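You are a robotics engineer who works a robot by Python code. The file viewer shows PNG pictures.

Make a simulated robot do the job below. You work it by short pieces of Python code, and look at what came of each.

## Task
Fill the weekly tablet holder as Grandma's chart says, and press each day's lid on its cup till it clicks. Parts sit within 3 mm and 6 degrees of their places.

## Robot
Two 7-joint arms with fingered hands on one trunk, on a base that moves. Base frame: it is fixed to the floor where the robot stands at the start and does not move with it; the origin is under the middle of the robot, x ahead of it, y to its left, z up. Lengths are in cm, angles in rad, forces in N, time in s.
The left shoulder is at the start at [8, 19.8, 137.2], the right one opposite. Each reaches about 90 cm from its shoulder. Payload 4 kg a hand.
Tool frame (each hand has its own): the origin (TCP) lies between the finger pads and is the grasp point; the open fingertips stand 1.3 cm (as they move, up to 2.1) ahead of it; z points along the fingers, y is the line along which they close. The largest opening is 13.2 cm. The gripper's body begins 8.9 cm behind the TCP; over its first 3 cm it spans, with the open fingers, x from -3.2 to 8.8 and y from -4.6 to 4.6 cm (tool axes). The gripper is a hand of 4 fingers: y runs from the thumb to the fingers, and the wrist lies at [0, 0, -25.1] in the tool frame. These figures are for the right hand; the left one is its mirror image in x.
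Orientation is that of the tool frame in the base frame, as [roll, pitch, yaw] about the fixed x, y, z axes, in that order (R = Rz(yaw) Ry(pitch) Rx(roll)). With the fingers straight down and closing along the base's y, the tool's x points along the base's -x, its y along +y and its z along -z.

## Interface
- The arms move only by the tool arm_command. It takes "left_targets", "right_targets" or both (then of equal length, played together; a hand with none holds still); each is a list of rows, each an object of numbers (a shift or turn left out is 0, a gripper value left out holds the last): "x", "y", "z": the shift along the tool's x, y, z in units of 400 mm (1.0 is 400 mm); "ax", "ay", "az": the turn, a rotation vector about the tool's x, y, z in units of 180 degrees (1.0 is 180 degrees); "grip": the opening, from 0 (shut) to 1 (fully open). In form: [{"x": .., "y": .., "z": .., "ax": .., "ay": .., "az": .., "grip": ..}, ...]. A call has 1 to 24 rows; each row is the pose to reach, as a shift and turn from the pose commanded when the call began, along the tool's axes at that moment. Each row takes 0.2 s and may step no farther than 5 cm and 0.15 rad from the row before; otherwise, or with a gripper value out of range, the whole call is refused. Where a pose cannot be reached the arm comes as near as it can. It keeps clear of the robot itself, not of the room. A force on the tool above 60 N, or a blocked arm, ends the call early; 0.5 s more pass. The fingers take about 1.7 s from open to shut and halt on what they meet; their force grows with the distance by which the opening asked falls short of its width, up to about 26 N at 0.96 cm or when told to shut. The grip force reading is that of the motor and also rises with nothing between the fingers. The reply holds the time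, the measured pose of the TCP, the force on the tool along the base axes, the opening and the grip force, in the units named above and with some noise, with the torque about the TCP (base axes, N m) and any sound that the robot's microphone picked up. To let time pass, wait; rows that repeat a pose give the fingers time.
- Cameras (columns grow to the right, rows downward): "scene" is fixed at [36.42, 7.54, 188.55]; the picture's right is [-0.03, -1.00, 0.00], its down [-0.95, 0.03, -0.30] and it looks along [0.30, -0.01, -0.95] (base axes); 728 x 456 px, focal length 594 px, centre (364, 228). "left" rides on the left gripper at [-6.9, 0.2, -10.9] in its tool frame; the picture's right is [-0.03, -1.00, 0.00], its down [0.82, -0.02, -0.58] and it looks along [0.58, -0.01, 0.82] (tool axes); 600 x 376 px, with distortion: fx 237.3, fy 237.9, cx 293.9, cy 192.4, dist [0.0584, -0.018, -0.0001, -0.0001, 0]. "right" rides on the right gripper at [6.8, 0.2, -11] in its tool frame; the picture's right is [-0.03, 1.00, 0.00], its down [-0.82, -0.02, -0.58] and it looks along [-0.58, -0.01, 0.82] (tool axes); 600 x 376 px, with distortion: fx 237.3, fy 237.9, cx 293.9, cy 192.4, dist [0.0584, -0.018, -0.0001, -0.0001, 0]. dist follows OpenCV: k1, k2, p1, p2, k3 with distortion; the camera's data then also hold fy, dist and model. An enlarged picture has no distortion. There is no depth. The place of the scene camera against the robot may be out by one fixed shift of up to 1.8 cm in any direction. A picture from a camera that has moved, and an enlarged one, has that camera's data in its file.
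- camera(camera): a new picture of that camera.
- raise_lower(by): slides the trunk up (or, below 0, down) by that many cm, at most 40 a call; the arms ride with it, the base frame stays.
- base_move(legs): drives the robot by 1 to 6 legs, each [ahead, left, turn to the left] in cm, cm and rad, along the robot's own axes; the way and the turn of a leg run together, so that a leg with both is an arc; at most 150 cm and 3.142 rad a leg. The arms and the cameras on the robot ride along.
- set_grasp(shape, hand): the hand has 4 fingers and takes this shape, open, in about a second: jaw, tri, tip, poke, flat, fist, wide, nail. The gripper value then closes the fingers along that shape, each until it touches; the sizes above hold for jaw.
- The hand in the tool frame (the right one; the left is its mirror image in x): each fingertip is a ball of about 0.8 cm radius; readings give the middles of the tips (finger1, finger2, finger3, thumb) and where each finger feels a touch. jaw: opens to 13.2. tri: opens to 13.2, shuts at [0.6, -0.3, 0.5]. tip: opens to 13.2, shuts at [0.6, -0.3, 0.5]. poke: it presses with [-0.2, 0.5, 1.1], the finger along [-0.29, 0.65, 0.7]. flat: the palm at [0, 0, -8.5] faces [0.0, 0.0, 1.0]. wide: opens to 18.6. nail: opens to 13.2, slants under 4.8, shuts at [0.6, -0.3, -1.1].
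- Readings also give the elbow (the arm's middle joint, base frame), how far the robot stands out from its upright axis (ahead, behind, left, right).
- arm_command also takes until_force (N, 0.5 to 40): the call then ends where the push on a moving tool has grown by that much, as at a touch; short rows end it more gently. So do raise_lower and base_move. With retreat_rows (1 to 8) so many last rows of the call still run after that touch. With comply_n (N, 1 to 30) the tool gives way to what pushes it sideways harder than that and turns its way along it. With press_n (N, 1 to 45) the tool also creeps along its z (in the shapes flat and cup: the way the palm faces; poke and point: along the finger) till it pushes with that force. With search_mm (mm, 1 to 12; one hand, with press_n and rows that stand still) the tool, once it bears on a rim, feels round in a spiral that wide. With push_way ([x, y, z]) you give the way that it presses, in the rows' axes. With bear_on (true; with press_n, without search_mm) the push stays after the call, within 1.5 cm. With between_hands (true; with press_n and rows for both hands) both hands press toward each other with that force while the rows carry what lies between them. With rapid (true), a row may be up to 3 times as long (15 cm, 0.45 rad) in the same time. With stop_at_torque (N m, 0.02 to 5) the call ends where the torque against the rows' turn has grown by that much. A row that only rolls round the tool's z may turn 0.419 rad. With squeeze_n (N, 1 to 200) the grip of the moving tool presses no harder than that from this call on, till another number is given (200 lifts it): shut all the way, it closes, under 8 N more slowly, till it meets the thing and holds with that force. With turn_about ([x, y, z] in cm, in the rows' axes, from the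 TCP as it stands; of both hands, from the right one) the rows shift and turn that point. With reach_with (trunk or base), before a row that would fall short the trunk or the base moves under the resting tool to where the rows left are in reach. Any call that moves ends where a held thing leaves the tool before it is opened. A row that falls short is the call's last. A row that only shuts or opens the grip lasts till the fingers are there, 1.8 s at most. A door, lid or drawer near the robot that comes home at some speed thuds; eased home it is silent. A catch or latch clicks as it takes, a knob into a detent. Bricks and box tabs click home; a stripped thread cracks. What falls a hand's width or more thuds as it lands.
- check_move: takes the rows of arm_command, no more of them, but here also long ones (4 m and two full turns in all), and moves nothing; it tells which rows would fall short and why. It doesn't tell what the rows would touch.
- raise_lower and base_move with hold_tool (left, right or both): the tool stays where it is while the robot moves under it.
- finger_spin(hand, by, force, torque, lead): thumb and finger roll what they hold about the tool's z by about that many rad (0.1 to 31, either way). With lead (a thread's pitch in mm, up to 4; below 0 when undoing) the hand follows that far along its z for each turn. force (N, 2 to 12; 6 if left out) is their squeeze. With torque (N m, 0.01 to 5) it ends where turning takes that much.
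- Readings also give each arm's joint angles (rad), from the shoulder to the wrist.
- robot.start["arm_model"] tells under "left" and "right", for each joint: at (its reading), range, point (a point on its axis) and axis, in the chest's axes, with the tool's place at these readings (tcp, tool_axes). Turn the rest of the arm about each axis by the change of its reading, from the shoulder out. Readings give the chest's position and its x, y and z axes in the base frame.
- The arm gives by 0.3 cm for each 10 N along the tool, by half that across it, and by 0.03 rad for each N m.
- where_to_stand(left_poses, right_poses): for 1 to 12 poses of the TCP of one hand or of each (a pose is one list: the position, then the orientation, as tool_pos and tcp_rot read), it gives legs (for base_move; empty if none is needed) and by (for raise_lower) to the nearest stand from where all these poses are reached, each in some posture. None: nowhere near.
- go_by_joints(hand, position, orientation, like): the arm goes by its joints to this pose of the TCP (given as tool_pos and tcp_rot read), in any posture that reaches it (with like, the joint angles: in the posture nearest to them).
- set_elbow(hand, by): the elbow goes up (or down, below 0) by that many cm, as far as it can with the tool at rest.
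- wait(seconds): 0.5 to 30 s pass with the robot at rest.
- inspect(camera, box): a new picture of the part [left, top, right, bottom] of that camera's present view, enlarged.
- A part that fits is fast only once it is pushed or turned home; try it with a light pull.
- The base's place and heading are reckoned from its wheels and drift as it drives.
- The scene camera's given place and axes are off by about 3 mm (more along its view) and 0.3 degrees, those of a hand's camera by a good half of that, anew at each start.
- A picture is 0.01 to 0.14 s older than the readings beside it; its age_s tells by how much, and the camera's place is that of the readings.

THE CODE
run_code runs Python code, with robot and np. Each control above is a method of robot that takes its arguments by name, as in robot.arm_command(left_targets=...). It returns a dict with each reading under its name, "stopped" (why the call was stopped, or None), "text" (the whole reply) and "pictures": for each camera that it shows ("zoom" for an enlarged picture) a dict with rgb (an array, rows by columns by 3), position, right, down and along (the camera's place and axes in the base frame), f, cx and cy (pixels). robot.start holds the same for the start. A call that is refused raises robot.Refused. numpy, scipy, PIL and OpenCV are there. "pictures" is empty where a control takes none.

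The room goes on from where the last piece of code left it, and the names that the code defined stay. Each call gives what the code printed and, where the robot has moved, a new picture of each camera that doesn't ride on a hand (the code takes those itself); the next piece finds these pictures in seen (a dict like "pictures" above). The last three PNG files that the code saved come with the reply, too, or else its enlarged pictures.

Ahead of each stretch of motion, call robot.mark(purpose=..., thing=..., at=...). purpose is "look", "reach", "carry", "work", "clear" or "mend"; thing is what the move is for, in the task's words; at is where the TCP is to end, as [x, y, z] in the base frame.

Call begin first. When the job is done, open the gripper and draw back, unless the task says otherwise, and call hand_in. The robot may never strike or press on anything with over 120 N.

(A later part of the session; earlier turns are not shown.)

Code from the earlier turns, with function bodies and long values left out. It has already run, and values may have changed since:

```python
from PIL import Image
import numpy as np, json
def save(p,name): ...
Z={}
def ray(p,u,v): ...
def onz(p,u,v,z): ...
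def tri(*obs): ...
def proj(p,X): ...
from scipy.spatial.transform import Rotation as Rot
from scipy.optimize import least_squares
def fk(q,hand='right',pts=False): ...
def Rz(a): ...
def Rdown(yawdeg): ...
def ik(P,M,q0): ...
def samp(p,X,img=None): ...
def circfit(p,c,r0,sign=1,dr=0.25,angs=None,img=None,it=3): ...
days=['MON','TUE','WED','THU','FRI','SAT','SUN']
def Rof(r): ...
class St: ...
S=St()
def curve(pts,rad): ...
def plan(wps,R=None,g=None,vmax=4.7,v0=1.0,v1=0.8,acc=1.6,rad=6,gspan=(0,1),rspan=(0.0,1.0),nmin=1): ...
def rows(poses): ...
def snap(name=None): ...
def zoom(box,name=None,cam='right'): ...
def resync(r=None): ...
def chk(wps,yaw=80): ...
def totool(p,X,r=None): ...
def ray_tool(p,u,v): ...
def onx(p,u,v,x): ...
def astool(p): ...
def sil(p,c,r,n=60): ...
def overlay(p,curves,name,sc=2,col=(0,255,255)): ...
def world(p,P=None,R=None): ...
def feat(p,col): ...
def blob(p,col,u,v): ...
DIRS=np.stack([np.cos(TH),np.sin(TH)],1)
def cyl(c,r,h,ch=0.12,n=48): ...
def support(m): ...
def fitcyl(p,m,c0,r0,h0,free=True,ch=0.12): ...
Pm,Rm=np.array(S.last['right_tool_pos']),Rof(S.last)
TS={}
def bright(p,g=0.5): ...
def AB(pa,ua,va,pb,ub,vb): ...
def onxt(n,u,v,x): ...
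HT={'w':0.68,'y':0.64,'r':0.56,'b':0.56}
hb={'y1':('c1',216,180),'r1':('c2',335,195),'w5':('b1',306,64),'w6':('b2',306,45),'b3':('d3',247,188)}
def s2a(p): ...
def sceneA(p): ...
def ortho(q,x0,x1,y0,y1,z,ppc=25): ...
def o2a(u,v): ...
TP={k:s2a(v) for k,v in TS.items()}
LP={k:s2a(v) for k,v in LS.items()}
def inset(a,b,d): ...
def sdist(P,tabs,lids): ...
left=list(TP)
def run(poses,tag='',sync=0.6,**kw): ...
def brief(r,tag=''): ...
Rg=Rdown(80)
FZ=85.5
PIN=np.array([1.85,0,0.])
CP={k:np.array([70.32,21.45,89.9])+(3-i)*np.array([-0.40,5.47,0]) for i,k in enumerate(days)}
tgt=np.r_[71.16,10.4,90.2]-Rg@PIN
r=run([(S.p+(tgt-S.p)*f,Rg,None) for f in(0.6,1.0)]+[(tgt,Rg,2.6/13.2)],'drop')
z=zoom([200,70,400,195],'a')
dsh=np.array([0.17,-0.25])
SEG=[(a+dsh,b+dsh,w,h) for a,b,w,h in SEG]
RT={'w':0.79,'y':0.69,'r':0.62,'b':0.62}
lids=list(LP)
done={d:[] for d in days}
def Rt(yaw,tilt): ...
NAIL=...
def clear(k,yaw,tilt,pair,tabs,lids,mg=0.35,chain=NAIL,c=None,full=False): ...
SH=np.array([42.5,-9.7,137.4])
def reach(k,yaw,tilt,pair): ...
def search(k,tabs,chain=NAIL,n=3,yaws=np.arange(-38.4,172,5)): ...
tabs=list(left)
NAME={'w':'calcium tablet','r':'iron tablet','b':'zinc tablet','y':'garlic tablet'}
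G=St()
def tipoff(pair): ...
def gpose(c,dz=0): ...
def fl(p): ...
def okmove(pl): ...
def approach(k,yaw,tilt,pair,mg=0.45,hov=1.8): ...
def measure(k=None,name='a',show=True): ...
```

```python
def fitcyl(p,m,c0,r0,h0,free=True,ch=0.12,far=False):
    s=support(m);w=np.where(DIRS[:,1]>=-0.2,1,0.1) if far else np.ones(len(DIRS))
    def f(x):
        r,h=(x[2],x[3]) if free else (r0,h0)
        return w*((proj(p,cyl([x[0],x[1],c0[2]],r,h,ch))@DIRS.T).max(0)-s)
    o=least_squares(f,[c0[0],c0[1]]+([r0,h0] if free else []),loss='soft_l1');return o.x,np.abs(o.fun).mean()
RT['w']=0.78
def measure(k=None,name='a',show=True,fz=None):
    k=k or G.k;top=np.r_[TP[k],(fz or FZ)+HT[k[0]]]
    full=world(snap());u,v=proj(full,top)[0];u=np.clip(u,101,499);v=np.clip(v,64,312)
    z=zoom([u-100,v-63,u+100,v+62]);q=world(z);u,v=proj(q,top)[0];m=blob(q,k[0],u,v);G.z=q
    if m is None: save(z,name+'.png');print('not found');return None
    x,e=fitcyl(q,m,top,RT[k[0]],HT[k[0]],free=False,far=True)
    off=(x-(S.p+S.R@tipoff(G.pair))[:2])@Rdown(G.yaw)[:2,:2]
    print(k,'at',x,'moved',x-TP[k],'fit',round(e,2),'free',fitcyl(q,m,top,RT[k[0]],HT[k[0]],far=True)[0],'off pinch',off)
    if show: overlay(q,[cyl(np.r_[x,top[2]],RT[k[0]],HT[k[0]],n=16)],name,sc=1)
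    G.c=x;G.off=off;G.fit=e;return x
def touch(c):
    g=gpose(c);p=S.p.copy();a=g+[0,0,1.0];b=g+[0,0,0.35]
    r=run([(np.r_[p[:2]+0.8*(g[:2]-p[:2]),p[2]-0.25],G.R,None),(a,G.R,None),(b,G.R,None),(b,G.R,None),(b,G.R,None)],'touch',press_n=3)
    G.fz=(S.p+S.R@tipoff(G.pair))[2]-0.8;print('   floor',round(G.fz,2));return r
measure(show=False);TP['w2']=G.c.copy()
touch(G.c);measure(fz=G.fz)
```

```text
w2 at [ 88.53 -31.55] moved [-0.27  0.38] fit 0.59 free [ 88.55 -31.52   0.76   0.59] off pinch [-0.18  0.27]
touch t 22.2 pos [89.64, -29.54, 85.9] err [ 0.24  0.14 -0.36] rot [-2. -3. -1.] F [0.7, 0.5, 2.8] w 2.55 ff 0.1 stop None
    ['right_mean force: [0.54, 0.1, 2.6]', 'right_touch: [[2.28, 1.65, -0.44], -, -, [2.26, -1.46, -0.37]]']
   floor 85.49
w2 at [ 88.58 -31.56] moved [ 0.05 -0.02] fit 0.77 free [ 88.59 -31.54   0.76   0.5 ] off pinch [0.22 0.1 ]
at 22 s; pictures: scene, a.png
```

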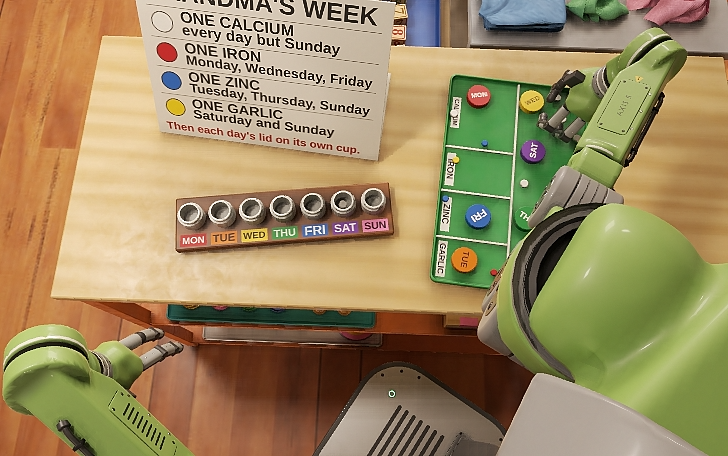

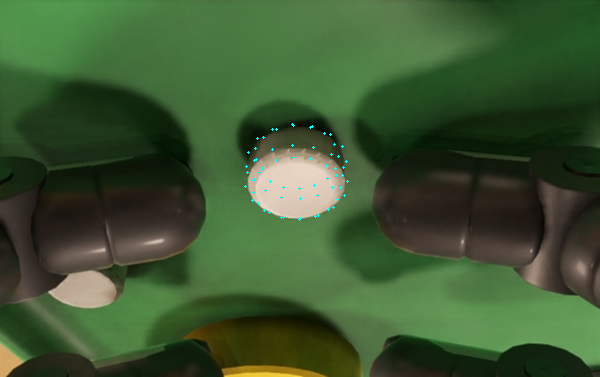

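```python
def shut(n=4,sq=5,pn=3):
    r=run([(S.p.copy(),G.R,0.0)]*n,'shut',press_n=pn,squeeze_n=sq);print('   ',r['right_fingertips']);return r
shut();z=zoom([200,90,400,215],'a')
```

```text
shut t 23.5 pos [89.62, -29.54, 85.89] err [-0.02  0.   -0.01] rot [-2. -1. -0.] F [0.2, 0.8, 1.4] w 0.7 ff 5.8 stop None
    ['right_mean force: [0.06, 0.25, 3.59]', 'right_touch: [[2.21, 0.67, -0.59], -, -, [2.25, -1.05, -0.66]]']
    [[1.81, 1.27, -1.17], [-1.79, 0.73, -1.07], [-1.75, -0.68, -0.96], [1.69, -1.61, -1.19]]
at 24 s; pictures: scene, a.png
```

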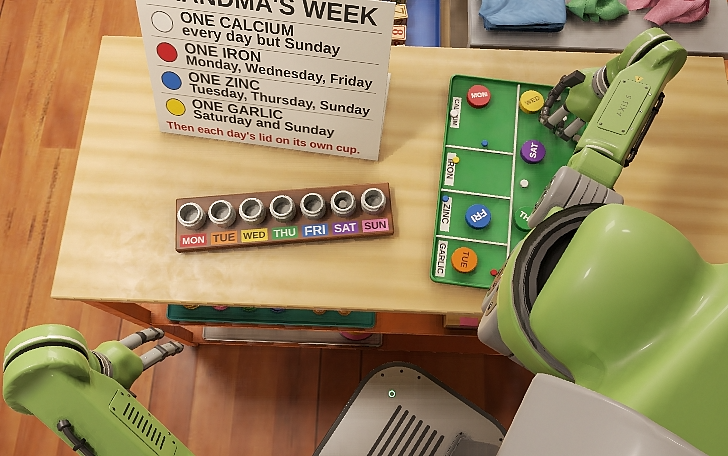

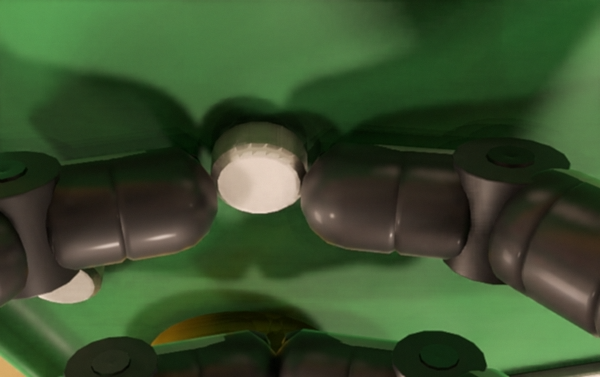

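```python
robot.mark(purpose='carry',thing='calcium tablet to the FRI cup',at=fl(CP['FRI']))
p0=S.p.copy()
r=run([(p0+[0,0,dz],G.R,None) for dz in(0.4,1.2,2.0,3.0)],'lift')
print(r['right_fingertips'])
z=zoom([200,90,400,215],'a')
```

```text
lift t 24.7 pos [89.65, -29.7, 88.8] err [ 0.03 -0.16 -0.09] rot [-2. -3. -1.] F [-0.3, 0.0, 0.1] w 0.52 ff 2.8 stop None
    ['right_touch: [[2.16, 0.55, -0.38], -, -, [2.18, -0.87, -0.48]]']
[[1.83, 1.22, -1.1], [-1.83, 0.6, -1.22], [-1.73, -0.61, -1.17], [1.79, -1.31, -1.12]]
at 25 s; pictures: scene, a.png
```

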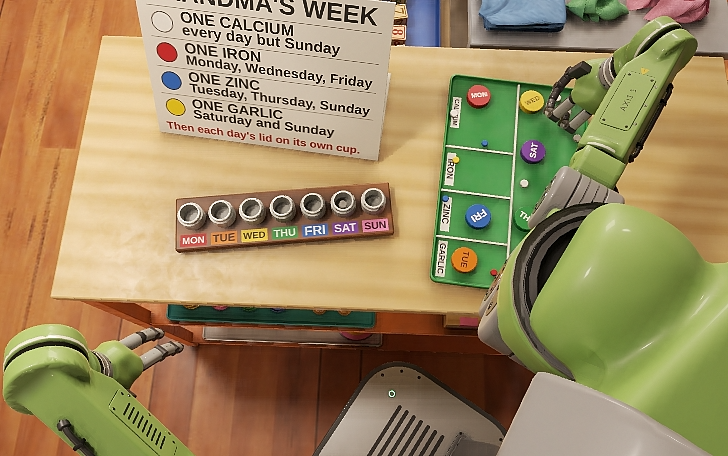

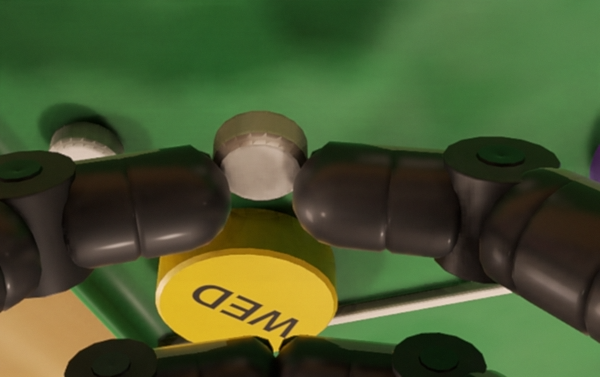

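```python
VIEWS=[]
def carry(day,lift=False,R=None,tx=0.2):
    R=G.R if R is None else R;G.day=day;p=S.p
    off=R@(tipoff(G.pair)+[tx,0,0.7]);off[2]=(R@tipoff(G.pair))[2]-0.8
    t=CP[day]+[0,0,0.55]-off
    robot.mark(purpose='carry',thing='%s to the %s cup'%(NAME[G.k[0]],day),at=fl(t))
    gate=np.array([73.0 if p[0]>70 else 70.5,-3.0,92.8])
    wps=[np.r_[p[:2],max(p[2]+2.5,91.0)],gate,t+[0,0,2.4],t]
    pl=plan(wps,R=R,rad=[2.6,9,2.2],v0=0.5 if lift else 1.0,v1=0.5,acc=0.6 if lift else 1.2,rspan=(0.1,0.9))
    if lift:
        p0=S.p.copy();pre=[(p0+[0,0,dz],S.R.copy(),None) for dz in(0.4,1.2,2.0)]
        S.p=p0+[0,0,2.0];pl=pre+plan(wps,R=R,rad=[2.6,9,2.2],v0=1.4,v1=0.5,acc=1.4,rspan=(0.1,0.9));S.p=p0
    print(len(pl),'rows')
    if okmove(pl): r=run(pl,'carry',sync=0.7);print('   ',r['right_fingertips'])
def cupcheck(name='a'):
    z=zoom([200,70,400,195]);q=world(z);overlay(q,[cyl(CP[G.day],1.6,0,0,n=24)],name,sc=1)
    VIEWS.append((G.day,z,snap(),np.array(S.last['right_tool_pos']),Rof(S.last)))
carry('FRI',tx=0.4);cupcheck()
```

```text
16 rows
carry t 29.0 pos [71.69, 17.94, 90.71] err [ 0.04 -0.03 -0.15] rot [-2. -1. -2.] F [-0.3, 0.0, 0.3] w 0.29 ff 2.7 stop None
    ['right_touch: [[2.22, 0.55, -0.26], -, -, [2.2, -0.88, -0.31]]']
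    [[1.76, 1.11, -0.96], [-1.79, 0.6, -1.14], [-1.78, -0.63, -1.14], [1.78, -1.33, -1.03]]
at 29 s; pictures: scene, a.png
```

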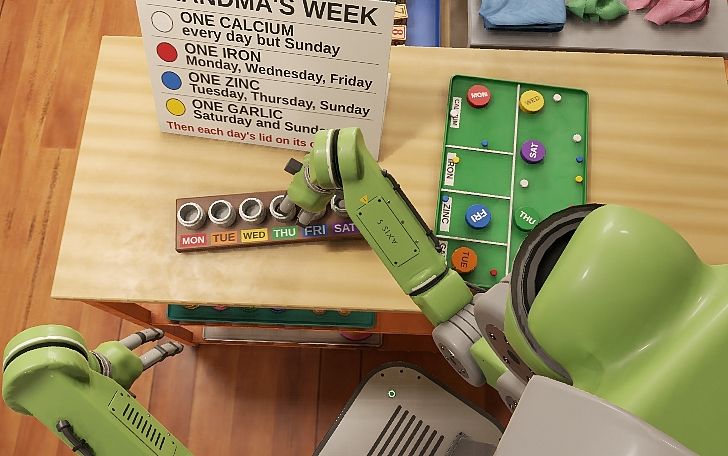

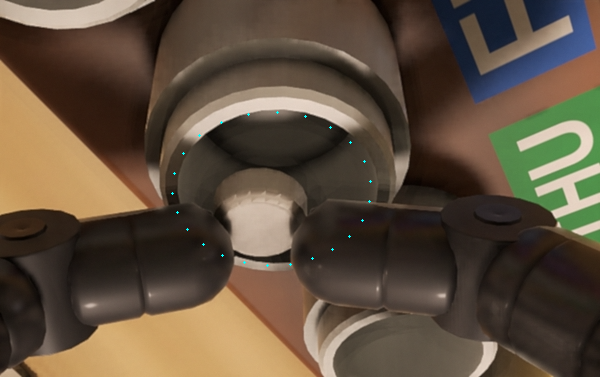

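```python
def drop(w=2.5,name='b'):
    r=run([(S.p.copy(),S.R.copy(),w/13.2)],'drop',sync=0.5)
    z=zoom([200,70,400,195],name);VIEWS.append((G.day,z,snap(),np.array(S.last['right_tool_pos']),Rof(S.last)))
    left.remove(G.k);done[G.day].append(G.k)
drop()
```

```text
drop t 30.4 pos [71.68, 17.9, 90.73] err [ 0.   -0.05 -0.03] rot [ 2. -1.  1.] F [0.7, 0.1, -0.8] w 2.33 ff 0.0 stop None
    ['right_mean force: [0.15, -0.21, -0.09]']
at 30 s; pictures: scene, b.png
```

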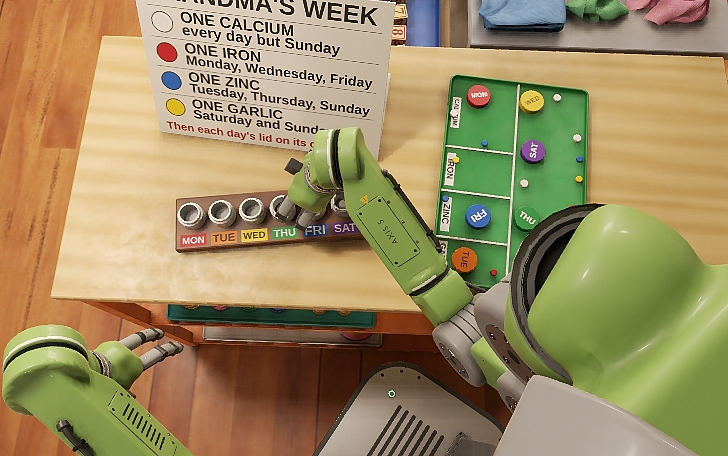

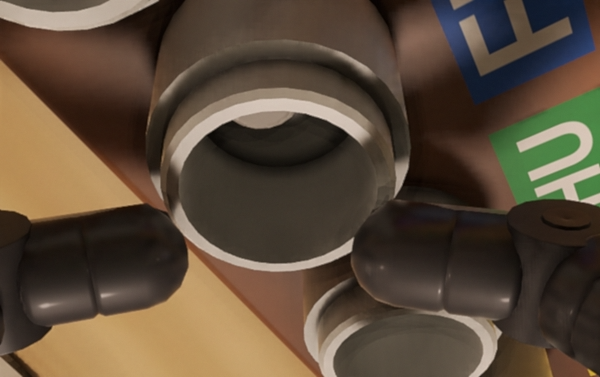

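```python
MEAS={'w5':np.array([77.71,-15.55]),'w2':np.array([88.56,-31.55])}
TP0={k:s2a(v)+dsh for k,v in TS.items()};LP0={k:v.copy() for k,v in LP.items()};SEG0=list(SEG)
B=[]
for k,(n,u,v) in hb.items():
    q=world(Z[n],Pm,Rm);m=blob(q,k[0],u,v);B.append(fitcyl(q,m,onz(q,u,v,FZ+HT[k[0]]),RT[k[0]],HT[k[0]],free=False)[0])
VB=dict(zip(hb,B))
def refit():
    global SEG
    ks=list(MEAS);A=np.array([TP0[k] for k in ks]+[TP0[k] for k in VB]);Bm=np.array([MEAS[k] for k in ks]+[VB[k]+MEAS['w5']-VB['w5'] for k in VB])
    w=np.r_[np.ones(len(ks)),0.3*np.ones(len(VB))];a=A@[1,1j];b=Bm@[1,1j]
    M=np.stack([a,np.ones(len(a))],1);x=np.linalg.lstsq(M*w[:,None],b*w,rcond=None)[0]
    f=lambda p:(lambda z:np.array([z.real,z.imag]))(x[0]*(p@[1,1j])+x[1])
    print('map scale',round(abs(x[0]),4),'rot',round(np.degrees(np.angle(x[0])),2),'res',np.abs(M@x-b))
    for k in left: TP[k]=f(TP0[k])
    for k in LP: LP[k]=f(LP0[k])
    SEG=[(f(a),f(b),w_,h) for a,b,w_,h in SEG0]
refit()
print([(y,clear('w3',y,0,1,left,lids,mg=0.4)) for y in(72,77,82,87)])
approach('w3',78,0,1,mg=0.42);measure()
```

```text
map scale 0.9837 rot -0.19 res [0.02 0.01 0.04 0.07 0.02 0.05 0.04]
[(72, (0.24, 'seg2')), (77, (0.29, 'b2')), (82, (0.2, 'b2')), (87, (0.17, 'b2'))]
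hover t 33.9 pos [84.99, -32.12, 87.05] err [0.14 0.02 0.02] rot [ 3. -0.  2.] F [0.0, -0.2, 0.8] w 2.33 ff 0.1 stop None
w3 at [ 84.64 -33.9 ] moved [ 0.16 -0.01] fit 2.37 free [ 84.52 -34.03   0.92   0.24] off pinch [ 0.02 -0.02]
at 34 s; pictures: scene, a.png
```

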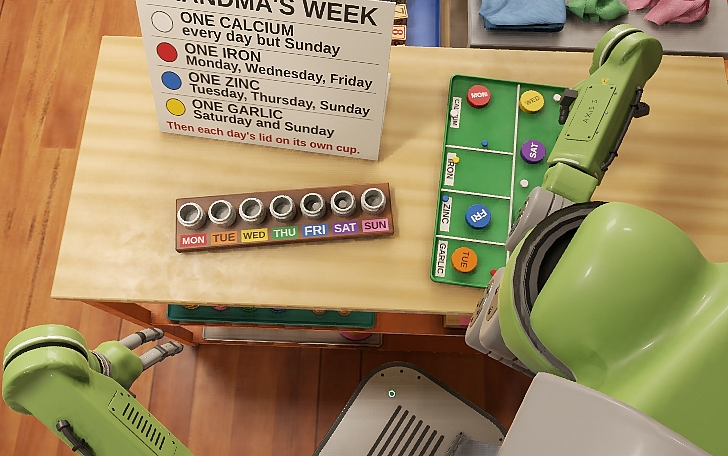

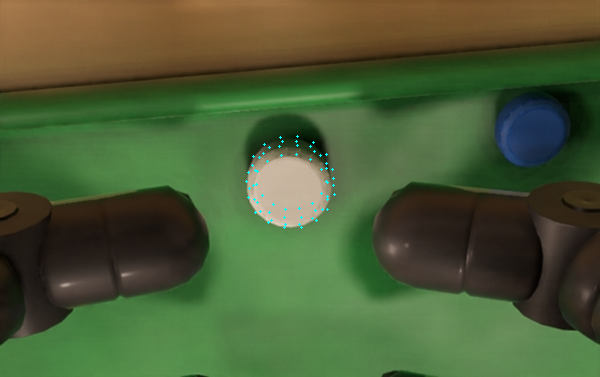

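```python
def feat(p,col):
    im=np.asarray(p['rgb'],float)+6;R_,G_,B_=im[...,0],im[...,1],im[...,2]
    if col=='r': return (R_-G_)/(R_+G_)-0.12
    if col=='b': return (B_-G_)/(B_+G_)-0.04
    if col=='y': return np.minimum((R_-G_)/(R_+G_)+0.03,(G_-B_)/(G_+B_)-0.25)
    if col=='w': return np.minimum(np.minimum((R_-G_)/(R_+G_)+0.025,0.2-(G_-B_)/(G_+B_)),R_-62)
measure(show=False)
touch(G.c);measure(fz=G.fz)
if abs(G.off[0])<0.25 and abs(G.off[1])<0.4 and abs(G.fz-FZ)<0.2:
    MEAS[G.k]=G.c.copy();shut(n=2);z=zoom([200,90,400,215],'b')
```

```text
w3 at [ 84.66 -33.94] moved [ 0.18 -0.04] fit 0.66 free [ 84.66 -33.91   0.76   0.31] off pinch [ 0.04 -0.05]
touch t 35.4 pos [84.92, -32.37, 85.22] err [-0.11 -0.19 -0.36] rot [ 0. -3.  1.] F [-0.2, 1.1, 3.6] w 2.46 ff 0.1 stop None
    ['right_mean force: [0.27, -0.45, 2.7]', 'right_touch: [[1.79, 1.82, -0.35], [-1.77, 1.71, -0.36], [-1.77, -1.61, -0.34], -]']
   floor 85.49
w3 at [ 84.51 -34.09] moved [ 0.03 -0.19] fit 0.86 free [ 84.52 -34.06   0.76   0.24] off pinch [-0.03  0.04]
shut t 36.7 pos [84.9, -32.36, 85.23] err [-0.02  0.01  0.01] rot [ 1. -1.  1.] F [-0.8, -0.1, 4.0] w 0.73 ff 4.9 stop None
    ['right_mean force: [-0.04, -0.08, 3.71]']
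    [[1.73, 1.39, -1.13], [-1.81, 0.69, -1.15], [-1.77, -0.75, -1.04], [1.82, -1.55, -1.06]]
at 37 s; pictures: scene, a.png, b.png
```

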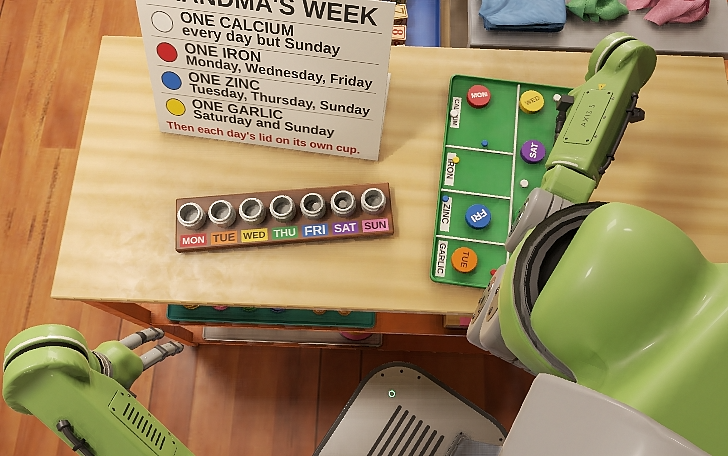

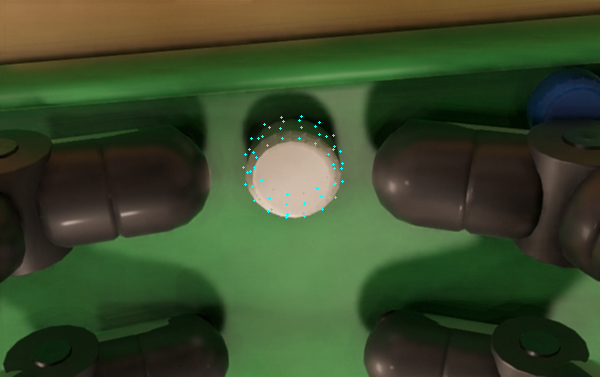

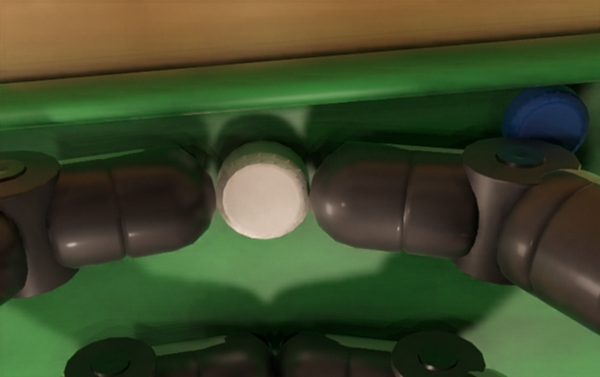

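```python
carry('THU',lift=True,tx=0.0);cupcheck()
```

```text
20 rows
carry t 41.2 pos [70.94, 23.48, 90.14] err [ 0.25  0.27 -0.04] rot [-0. -1.  3.] F [0.5, 0.1, 0.2] w 0.34 ff 3.1 stop None
    ['right_touch: [[1.54, 0.67, -0.28], -, -, [1.73, -0.76, -0.81]]']
    [[1.79, 1.24, -1.0], [-1.81, 0.69, -1.15], [-1.81, -0.57, -1.1], [1.84, -1.22, -1.01]]
at 41 s; pictures: scene, a.png
```

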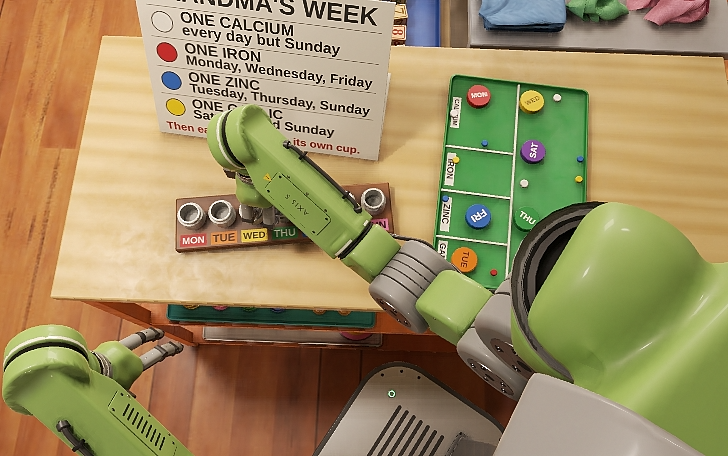

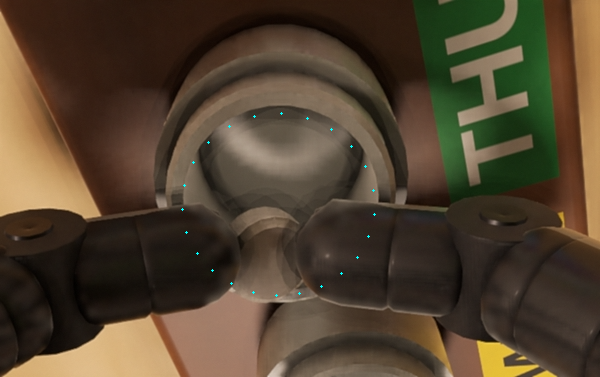

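```python
def drop(w=2.5,name='b',d=None):
    p=S.p.copy();pre=[]
    if d is not None: p=p+np.r_[d,0];pre=[(p,S.R.copy(),None)]
    r=run(pre+[(p,S.R.copy(),w/13.2)],'drop',sync=0.5)
    z=zoom([200,70,400,195],name);VIEWS.append((G.day,z,snap(),np.array(S.last['right_tool_pos']),Rof(S.last)))
    left.remove(G.k);done[G.day].append(G.k)
drop(d=[-0.15,-0.5]);refit()
for k in('w1','w6','w4'): print(k,search(k,left,n=5))
```

```text
drop t 42.9 pos [70.71, 22.87, 90.1] err [-0.01 -0.03 -0.05] rot [ 2. -1.  2.] F [-0.8, -0.4, 0.6] w 2.43 ff 0.1 stop None
map scale 0.988 rot -0.21 res [0.03 0.09 0.1  0.05 0.09 0.03 0.07 0.05]
w1 [('B', 147, 20, 0.27, 'WED', np.float64(56.1), np.float64(48.7)), ('A', -33, 20, 0.27, 'WED', np.float64(56.1), np.float64(48.7)), ('B', 147, 15, 0.18, 'seg1', np.float64(57.6), np.float64(50.7)), ('A', -33, 15, 0.18, 'seg1', np.float64(57.6), np.float64(50.7)), ('B', 147, 25, 0.18, 'WED', np.float64(54.8), np.float64(46.7))]
w6 [('A', 102, 15, 0.38, 'SAT', np.float64(47.0), np.float64(38.2)), ('A', 107, 15, 0.34, 'seg4', np.float64(47.2), np.float64(38.5)), ('A', 107, 20, 0.35, 'seg4', np.float64(48.7), np.float64(39.9)), ('A', 102, 10, 0.3, 'seg6', np.float64(45.8), np.float64(36.9)), ('A', 107, 25, 0.36, 'seg4', np.float64(50.3), np.float64(41.4))]
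w4 [('A', 82, 0, -0.09, 'seg0', np.float64(55.1), np.float64(48.0)), ('A', 82, 10, -0.09, 'seg0', np.float64(54.7), np.float64(47.5)), ('A', 82, 15, -0.09, 'seg0', np.float64(54.8), np.float64(47.4)), ('A', 82, 20, -0.09, 'seg0', np.float64(55.0), np.float64(47.4)), ('A', 82, 25, -0.09, 'seg0', np.float64(55.4), np.float64(47.5))]
at 43 s; pictures: scene, b.png
```

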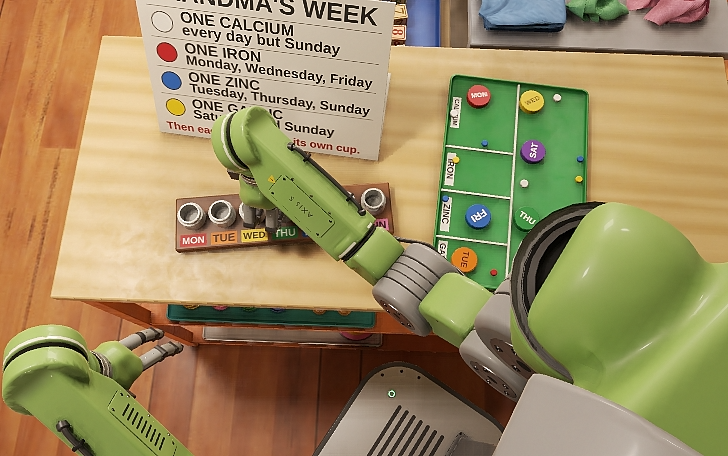

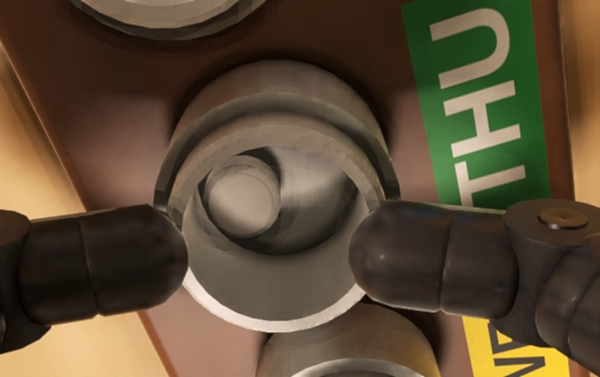

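```python
def touch(c,xo=0.0):
    g=gpose(c)+Rdown(G.yaw)@[0.35*np.tan(np.radians(G.tilt))+xo,0,0];p=S.p.copy();a=g+[0,0,1.0];b=g+[0,0,0.35]
    r=run([(np.r_[p[:2]+0.8*(g[:2]-p[:2]),p[2]-0.25],G.R,None),(a,G.R,None),(b,G.R,None),(b,G.R,None),(b,G.R,None)],'touch',press_n=3)
    G.fz=(S.p+S.R@tipoff(G.pair))[2]-0.8;print('   floor',round(G.fz,2));return r
for y in(-43,-38,-33,-28,-23): print(y,[clear('w1',y,t,1,left,lids,mg=0.4) for t in(15,17,20)])
approach('w1',-33,17,1,mg=0.42);measure();save(snap(),'b.png')
```

```text
-43 [(-0.06, 'seg1'), (-0.06, 'seg1'), (-0.05, 'seg1')]
-38 [(0.11, 'seg1'), (0.12, 'seg1'), (0.14, 'seg1')]
-33 [(0.18, 'seg1'), (0.3, 'WED'), (0.24, 'WED')]
-28 [(0.01, 'WED'), (-0.03, 'WED'), (-0.08, 'WED')]
-23 [(-0.29, 'WED'), (-0.32, 'WED'), (-0.37, 'WED')]
hover t 47.3 pos [94.61, -32.31, 87.39] err [-0.31 -0.02 -0.21] rot [ 0.  5. -5.] F [-0.8, 0.3, 0.2] w 2.45 ff 0.0 stop None
w1 at [ 93.25 -31.05] moved [0.04 0.13] fit 0.7 free [ 93.29 -31.07   0.75   0.68] off pinch [-0.21  0.31]
at 47 s; pictures: scene, a.png, b.png
```

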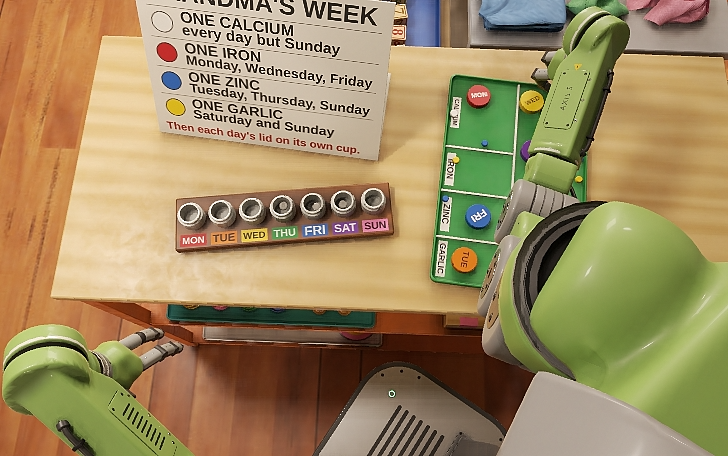

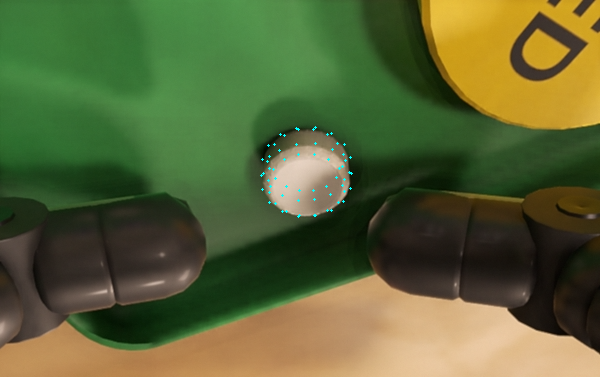

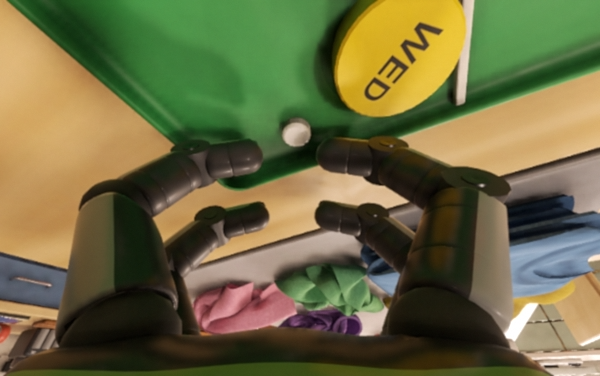

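```python
def grab(xo=0.0,tol=0.22):
    touch(G.c,xo);measure(fz=G.fz)
    G.ok=abs(G.off[0])<tol and abs(G.off[1])<0.4 and abs(G.fz-FZ)<0.2
    if G.ok: MEAS[G.k]=G.c.copy();shut(n=1);zoom([200,90,400,215],'b')
grab()
```

```text
touch t 48.6 pos [94.91, -32.11, 85.89] err [ 0.04 -0.01 -0.26] rot [ 1. -2. -3.] F [-1.2, -0.7, 3.4] w 2.51 ff 0.1 stop None
    ['right_mean force: [-0.68, 0.22, 2.62]', 'right_touch: [[1.59, 4.46, -1.02], -, -, [2.35, -1.49, -0.31]]']
   floor 85.59
w1 at [ 93.13 -30.96] moved [-0.08  0.22] fit 0.73 free [ 93.16 -30.98   0.75   0.66] off pinch [ 0.08 -0.  ]
shut t 49.3 pos [94.95, -32.35, 85.79] err [ 0.04 -0.24 -0.1 ] rot [ 1. -2. -3.] F [1.3, 0.0, 2.6] w 1.4 ff 0.0 stop None
    ['right_touch: [[2.1, 0.84, -0.55], -, -, [2.17, -0.93, -0.57]]']
    [[1.88, 1.38, -1.15], [-1.81, 1.23, -1.04], [-1.79, -1.3, -1.12], [1.78, -1.35, -1.13]]
at 49 s; pictures: scene, a.png, b.png
```

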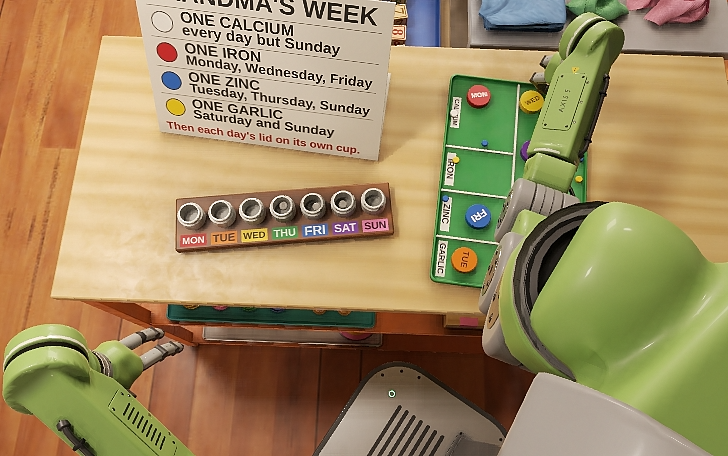

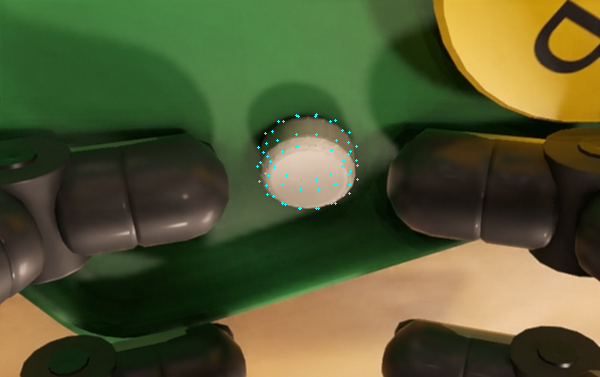

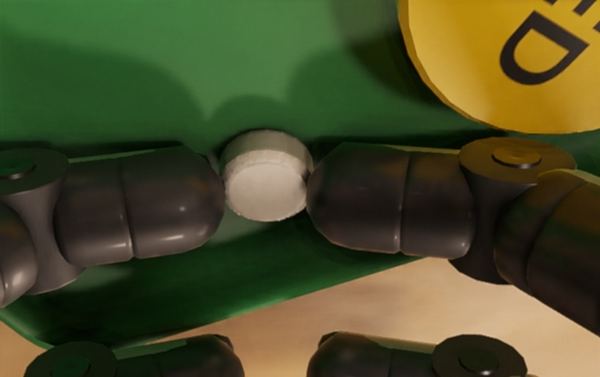

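```python
SEG0=[(a,b,w,0.95 if i<4 else h) for i,(a,b,w,h) in enumerate(SEG0)]
def carry(day,yaw=None,tilt=None,tx=0.1):
    R=Rt(G.yaw if yaw is None else yaw,G.tilt if tilt is None else tilt);G.day=day;p=S.p.copy()
    off=R@(tipoff(G.pair)+[tx,0,0.7]);off[2]=(R@tipoff(G.pair))[2]-0.8
    t=CP[day]+[0,0,0.55]-off
    robot.mark(purpose='carry',thing='%s to the %s cup'%(NAME[G.k[0]],day),at=fl(t))
    gate=np.array([73.0 if p[0]>70 else 70.5,-3.0,92.8])
    wps=[np.r_[p[:2],91.0],gate,t+[0,0,2.4],t]
    pre=[(p+[0,0,dz],S.R.copy(),None) for dz in(0.2,0.35,0.9,1.7)]
    S.p=p+[0,0,1.7];pl=pre+plan(wps,R=R,rad=[2.6,9,2.2],v0=1.4,v1=0.5,acc=1.4,rspan=(0.04,0.92));S.p=p
    if okmove(pl): r=run(pl,'carry',sync=0.7);print('   ',len(pl),'rows',r['right_fingertips'])
    G.Rc=R
def held_off():
    import re
    l=[x for x in S.last['text'].split('\n') if x.startswith('right_touch')]
    if not l: return None
    pts=np.array([[float(v) for v in m.split(',')] for m in re.findall(r'\[([-\d., ]+)\]',l[0])]);c=pts.mean(0)
    d=(CP[G.day]-(np.array(S.last['right_tool_pos'])+S.R@c))[:2];print('   cup minus tablet',d);return d
carry('WED',yaw=50);cupcheck();d=held_off()
```

```text
carry t 54.4 pos [71.13, 28.65, 90.64] err [-0.03  0.26 -0.11] rot [-1. -2.  0.] F [0.1, -0.5, -0.6] w 0.42 ff 4.7 stop None
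    ['right_touch: [[1.88, 0.67, -0.39], -, -, [1.96, -0.78, -0.36]]']
    23 rows [[1.78, 1.17, -1.2], [-1.83, 0.59, -1.04], [-1.83, -0.65, -1.09], [1.83, -1.36, -1.11]]
   cup minus tablet [-0.  -0.2]
at 54 s; pictures: scene, a.png
```

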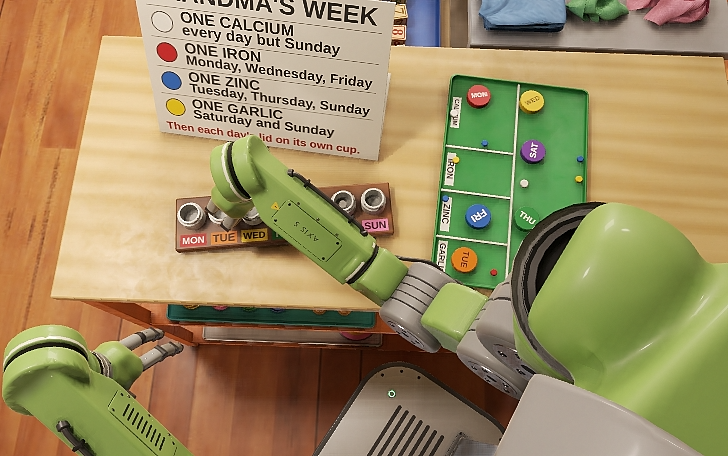

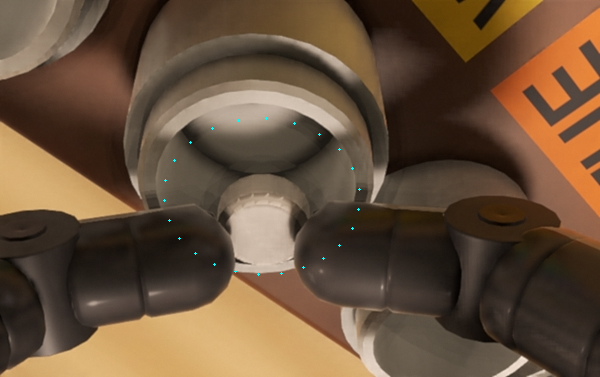

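```python
drop(d=[0.0,-0.4]);refit()
CP={k:np.array([70.33,21.3,89.9])+(3-i)*np.array([-0.39,5.41,0]) for i,k in enumerate(days)}
for y in(97,102,107): print(y,[clear('w6',y,t,1,left,lids,mg=0.4) for t in(10,12,15)])
approach('w6',102,13,1,mg=0.42);measure()
```

```text
drop t 55.9 pos [71.2, 28.14, 90.69] err [ 0.06 -0.03  0.02] rot [-1. -1.  0.] F [0.2, 0.6, -0.2] w 2.43 ff 0.0 stop None
map scale 0.9848 rot -0.04 res [0.06 0.03 0.17 0.14 0.04 0.04 0.06 0.07 0.03]
97 [(0.19, 'SAT'), (0.16, 'SAT'), (0.12, 'SAT')]
102 [(0.3, 'seg6'), (0.42, 'seg6'), (0.36, 'SAT')]
107 [(0.23, 'THU'), (0.3, 'seg4'), (0.31, 'seg4')]
hover t 59.3 pos [75.11, -21.2, 87.31] err [ 0.09 -0.2  -0.15] rot [ 3.  0. -7.] F [-0.2, 0.9, 0.4] w 2.45 ff 0.0 stop None
w6 at [ 75.58 -23.08] moved [ 0.15 -0.13] fit 0.74 free [ 75.57 -23.04   0.75   0.61] off pinch [-0.06 -0.08]
at 59 s; pictures: scene, b.png, a.png
```

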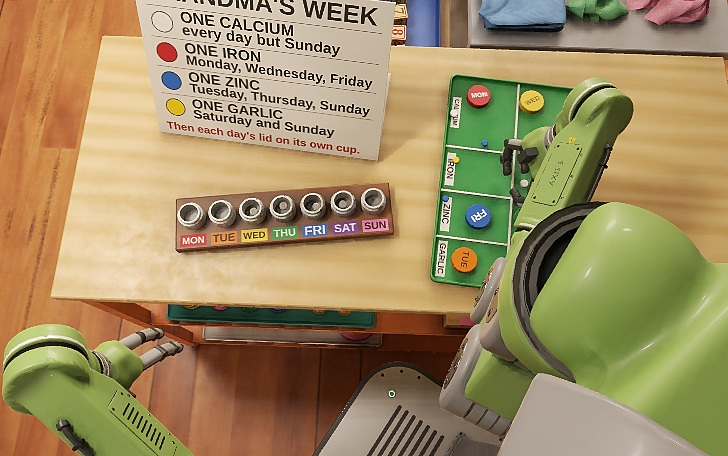

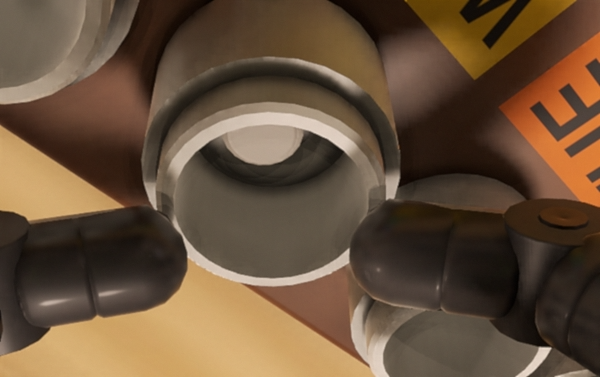

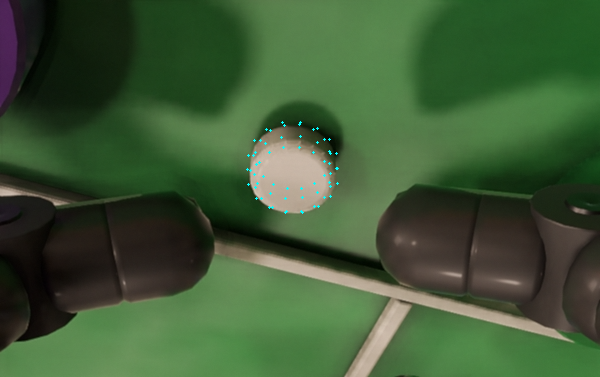

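```python
RT['w']=0.76
grab()
if G.ok: carry('TUE',yaw=90,tx=0.15);cupcheck();d=held_off()
```

```text
touch t 60.6 pos [75.1, -20.99, 85.64] err [-0.08  0.22 -0.37] rot [ 0. -1.  1.] F [0.5, 0.7, 3.5] w 2.45 ff 0.1 stop None
    ['right_mean force: [-0.01, -0.24, 1.88]', 'right_touch: [[2.31, 1.47, -0.28], -, -, [2.34, -1.54, -0.27]]']
   floor 85.48
w6 at [ 75.45 -22.89] moved [0.01 0.06] fit 0.31 free [ 75.45 -22.88   0.75   0.61] off pinch [-0.06  0.05]
shut t 61.3 pos [75.11, -20.97, 85.64] err [0.01 0.02 0.  ] rot [-3. -1.  3.] F [0.3, 0.8, 2.9] w 1.4 ff 0.1 stop None
    ['right_touch: [[2.18, 0.84, -0.45], -, -, [2.15, -0.84, -0.45]]']
    [[1.8, 1.37, -1.13], [-1.78, 1.29, -1.11], [-1.81, -1.3, -1.06], [1.82, -1.45, -1.07]]
carry t 65.8 pos [69.35, 34.05, 90.49] err [-0.2  -0.05 -0.12] rot [-1. -2.  3.] F [-0.8, 0.2, -0.4] w 0.49 ff 5.1 stop None
    ['right_touch: [[1.86, 0.65, -0.41], -, -, [1.68, -0.8, -0.38]]']
    20 rows [[1.8, 1.13, -1.15], [-1.81, 0.63, -1.21], [-1.83, -0.58, -1.28], [1.75, -1.35, -1.07]]
   cup minus tablet [ 0.12 -0.12]
at 66 s; pictures: scene, b.png, a.png
```

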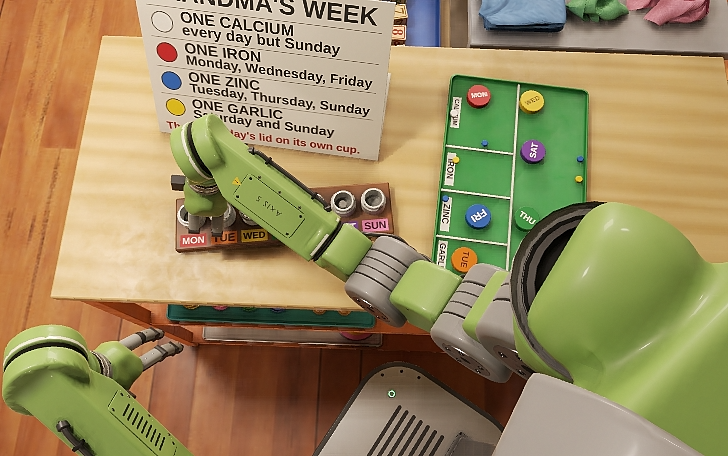

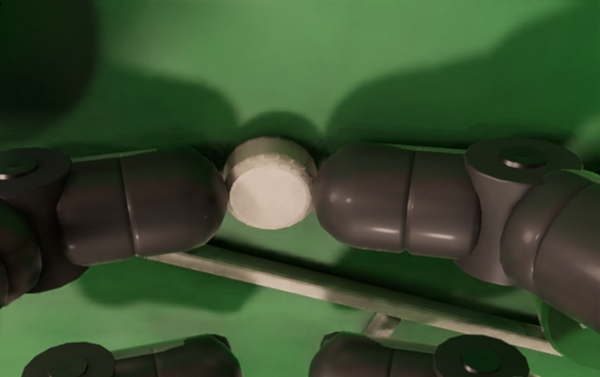

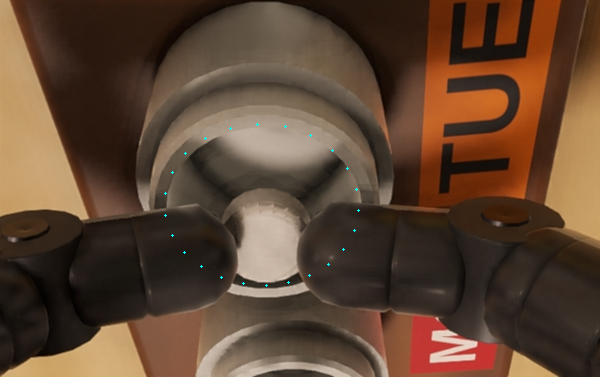

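```python
drop();refit()
approach('w4',81.6,0,1,mg=0.42);measure()
```

```text
drop t 67.3 pos [69.35, 34.07, 90.48] err [-0.06  0.   -0.05] rot [-0. -1.  2.] F [-0.3, 0.4, -0.4] w 2.45 ff 0.1 stop None
    ['right_mean force: [0.07, 0.04, 0.03]']
map scale 0.9849 rot -0.08 res [0.04 0.03 0.18 0.14 0.04 0.04 0.04 0.04 0.06 0.02]
hover t 71.0 pos [90.29, -9.11, 86.84] err [-0.12 -0.06 -0.19] rot [3. 4. 3.] F [0.6, -0.1, 0.2] w 2.44 ff 0.0 stop None
w4 at [85.84 -5.93] moved [-4.31  4.9 ] fit 72.56 free [88.8  -9.82  4.62  0.24] off pinch [-4.3   4.87]
at 71 s; pictures: scene, b.png, a.png
```

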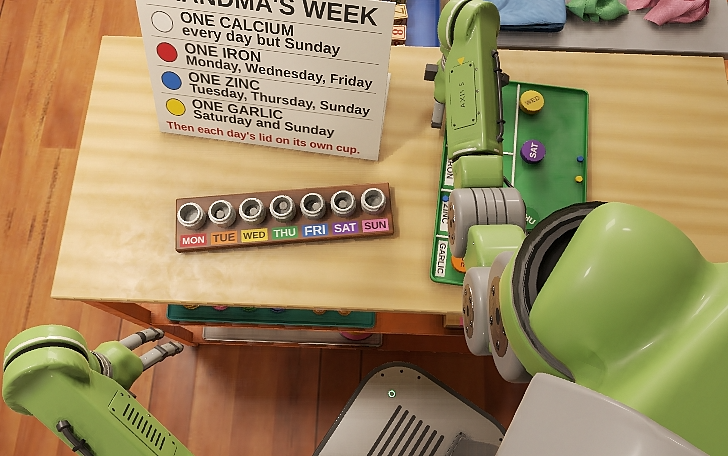

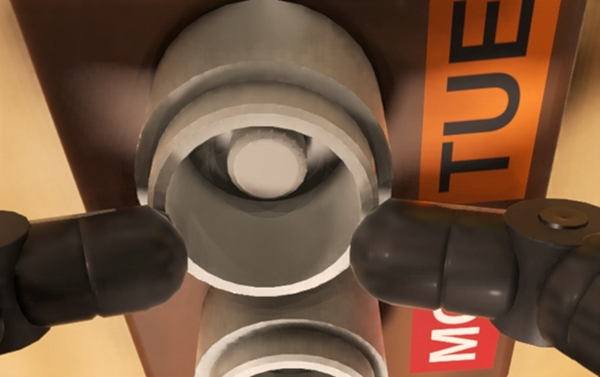

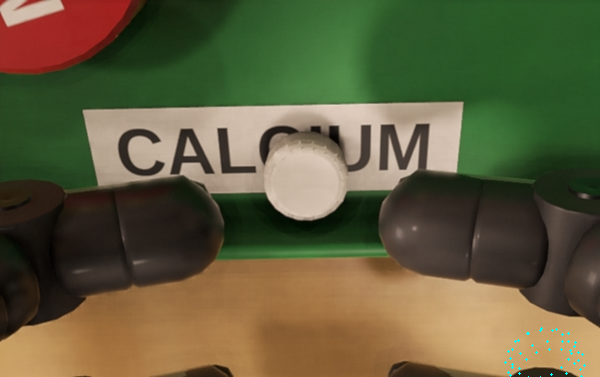

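```python
def boxfit(q,k,l,r_,b,fz=None):
    top=np.r_[TP[k],(fz or FZ)+HT[k[0]]]
    def f(x):
        uv=proj(q,cyl([x[0],x[1],top[2]],RT[k[0]],HT[k[0]]));return [uv[:,0].min()-l,uv[:,0].max()-r_,uv[:,1].max()-b]
    o=least_squares(f,top[:2]);G.c=o.x;G.off=(o.x-(S.p+S.R@tipoff(G.pair))[:2])@Rdown(G.yaw)[:2,:2];print(k,o.x,'moved',o.x-TP[k],'res',o.fun,'off',G.off)
boxfit(G.z,'w4',264,348,221)
xd=Rdown(81.6)[:2,0]
for h in(0.7,0.85,1.0): print(h,'outer',(onz(G.z,305,258,FZ+h)[:2]-G.c)@xd,'rim start',(onz(G.z,240,243,FZ+h)[:2]-G.c)@xd)
print('floor line',(onz(G.z,240,200,FZ)[:2]-G.c)@xd,(onz(G.z,240,210,FZ)[:2]-G.c)@xd)
z=zoom([255,120,335,170]);Image.fromarray(bright(z)).save('a.png')
qs=sceneA(Z['c3']);Image.fromarray(np.asarray(Z['c3']['rgb'])[80:180,70:230]).resize((960,600),Image.BICUBIC).save('b.png')
```

```text
w4 [ 90.04 -10.9 ] moved [-0.11 -0.07] res [-1.53  1.54  0.12] off [ 0.   -0.01]
0.7 outer -1.4373907616504602 rim start -1.0972978993529658
0.85 outer -1.3546589978092594 rim start -1.018932303436389
1.0 outer -1.2719272339680479 rim start -0.9405667075198035
floor line -0.5700172441541714 -0.7717168531353467
at 71 s; pictures: a.png, b.png
```

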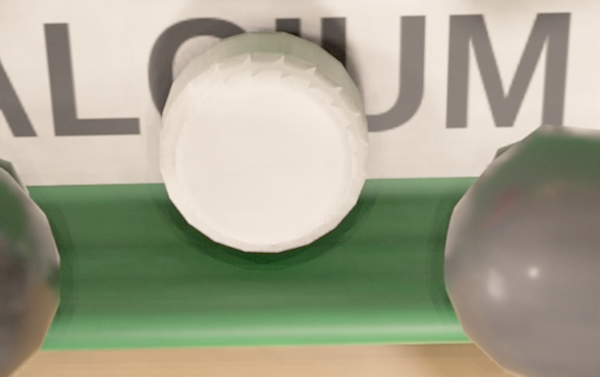

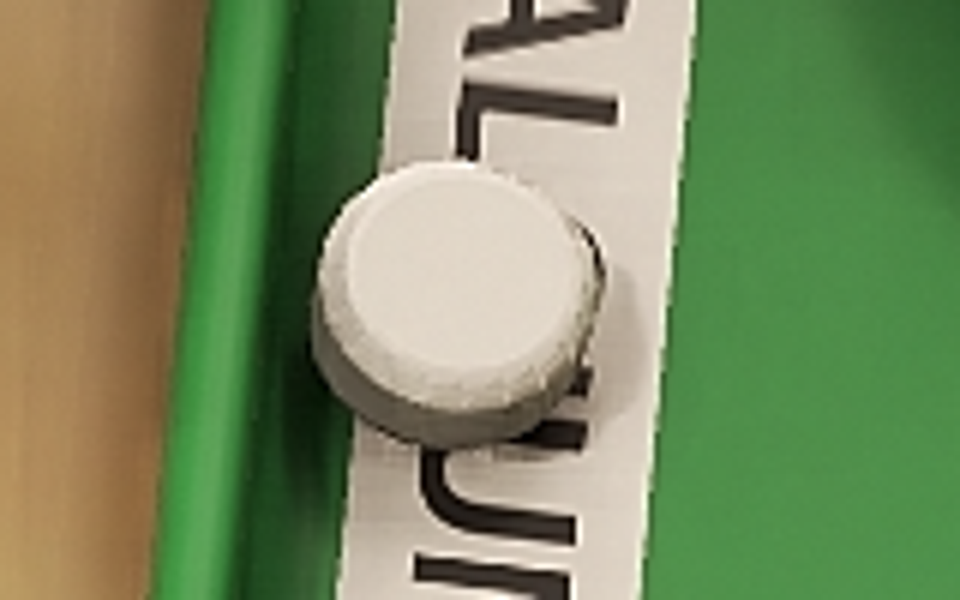

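```python
touch(G.c,0.13);z=zoom([200,90,400,215],'a');G.z=world(z)
```

```text
touch t 72.5 pos [90.45, -9.16, 85.19] err [ 0.16  0.09 -0.39] rot [2. 2. 3.] F [-0.2, 0.7, 1.7] w 2.45 ff 0.1 stop None
    ['right_mean force: [0.29, 0.32, 0.68]', 'right_touch: [[1.9, 1.56, -0.4], -, -, [1.79, -2.01, -0.31]]']
   floor 85.46
at 72 s; pictures: scene, a.png
```

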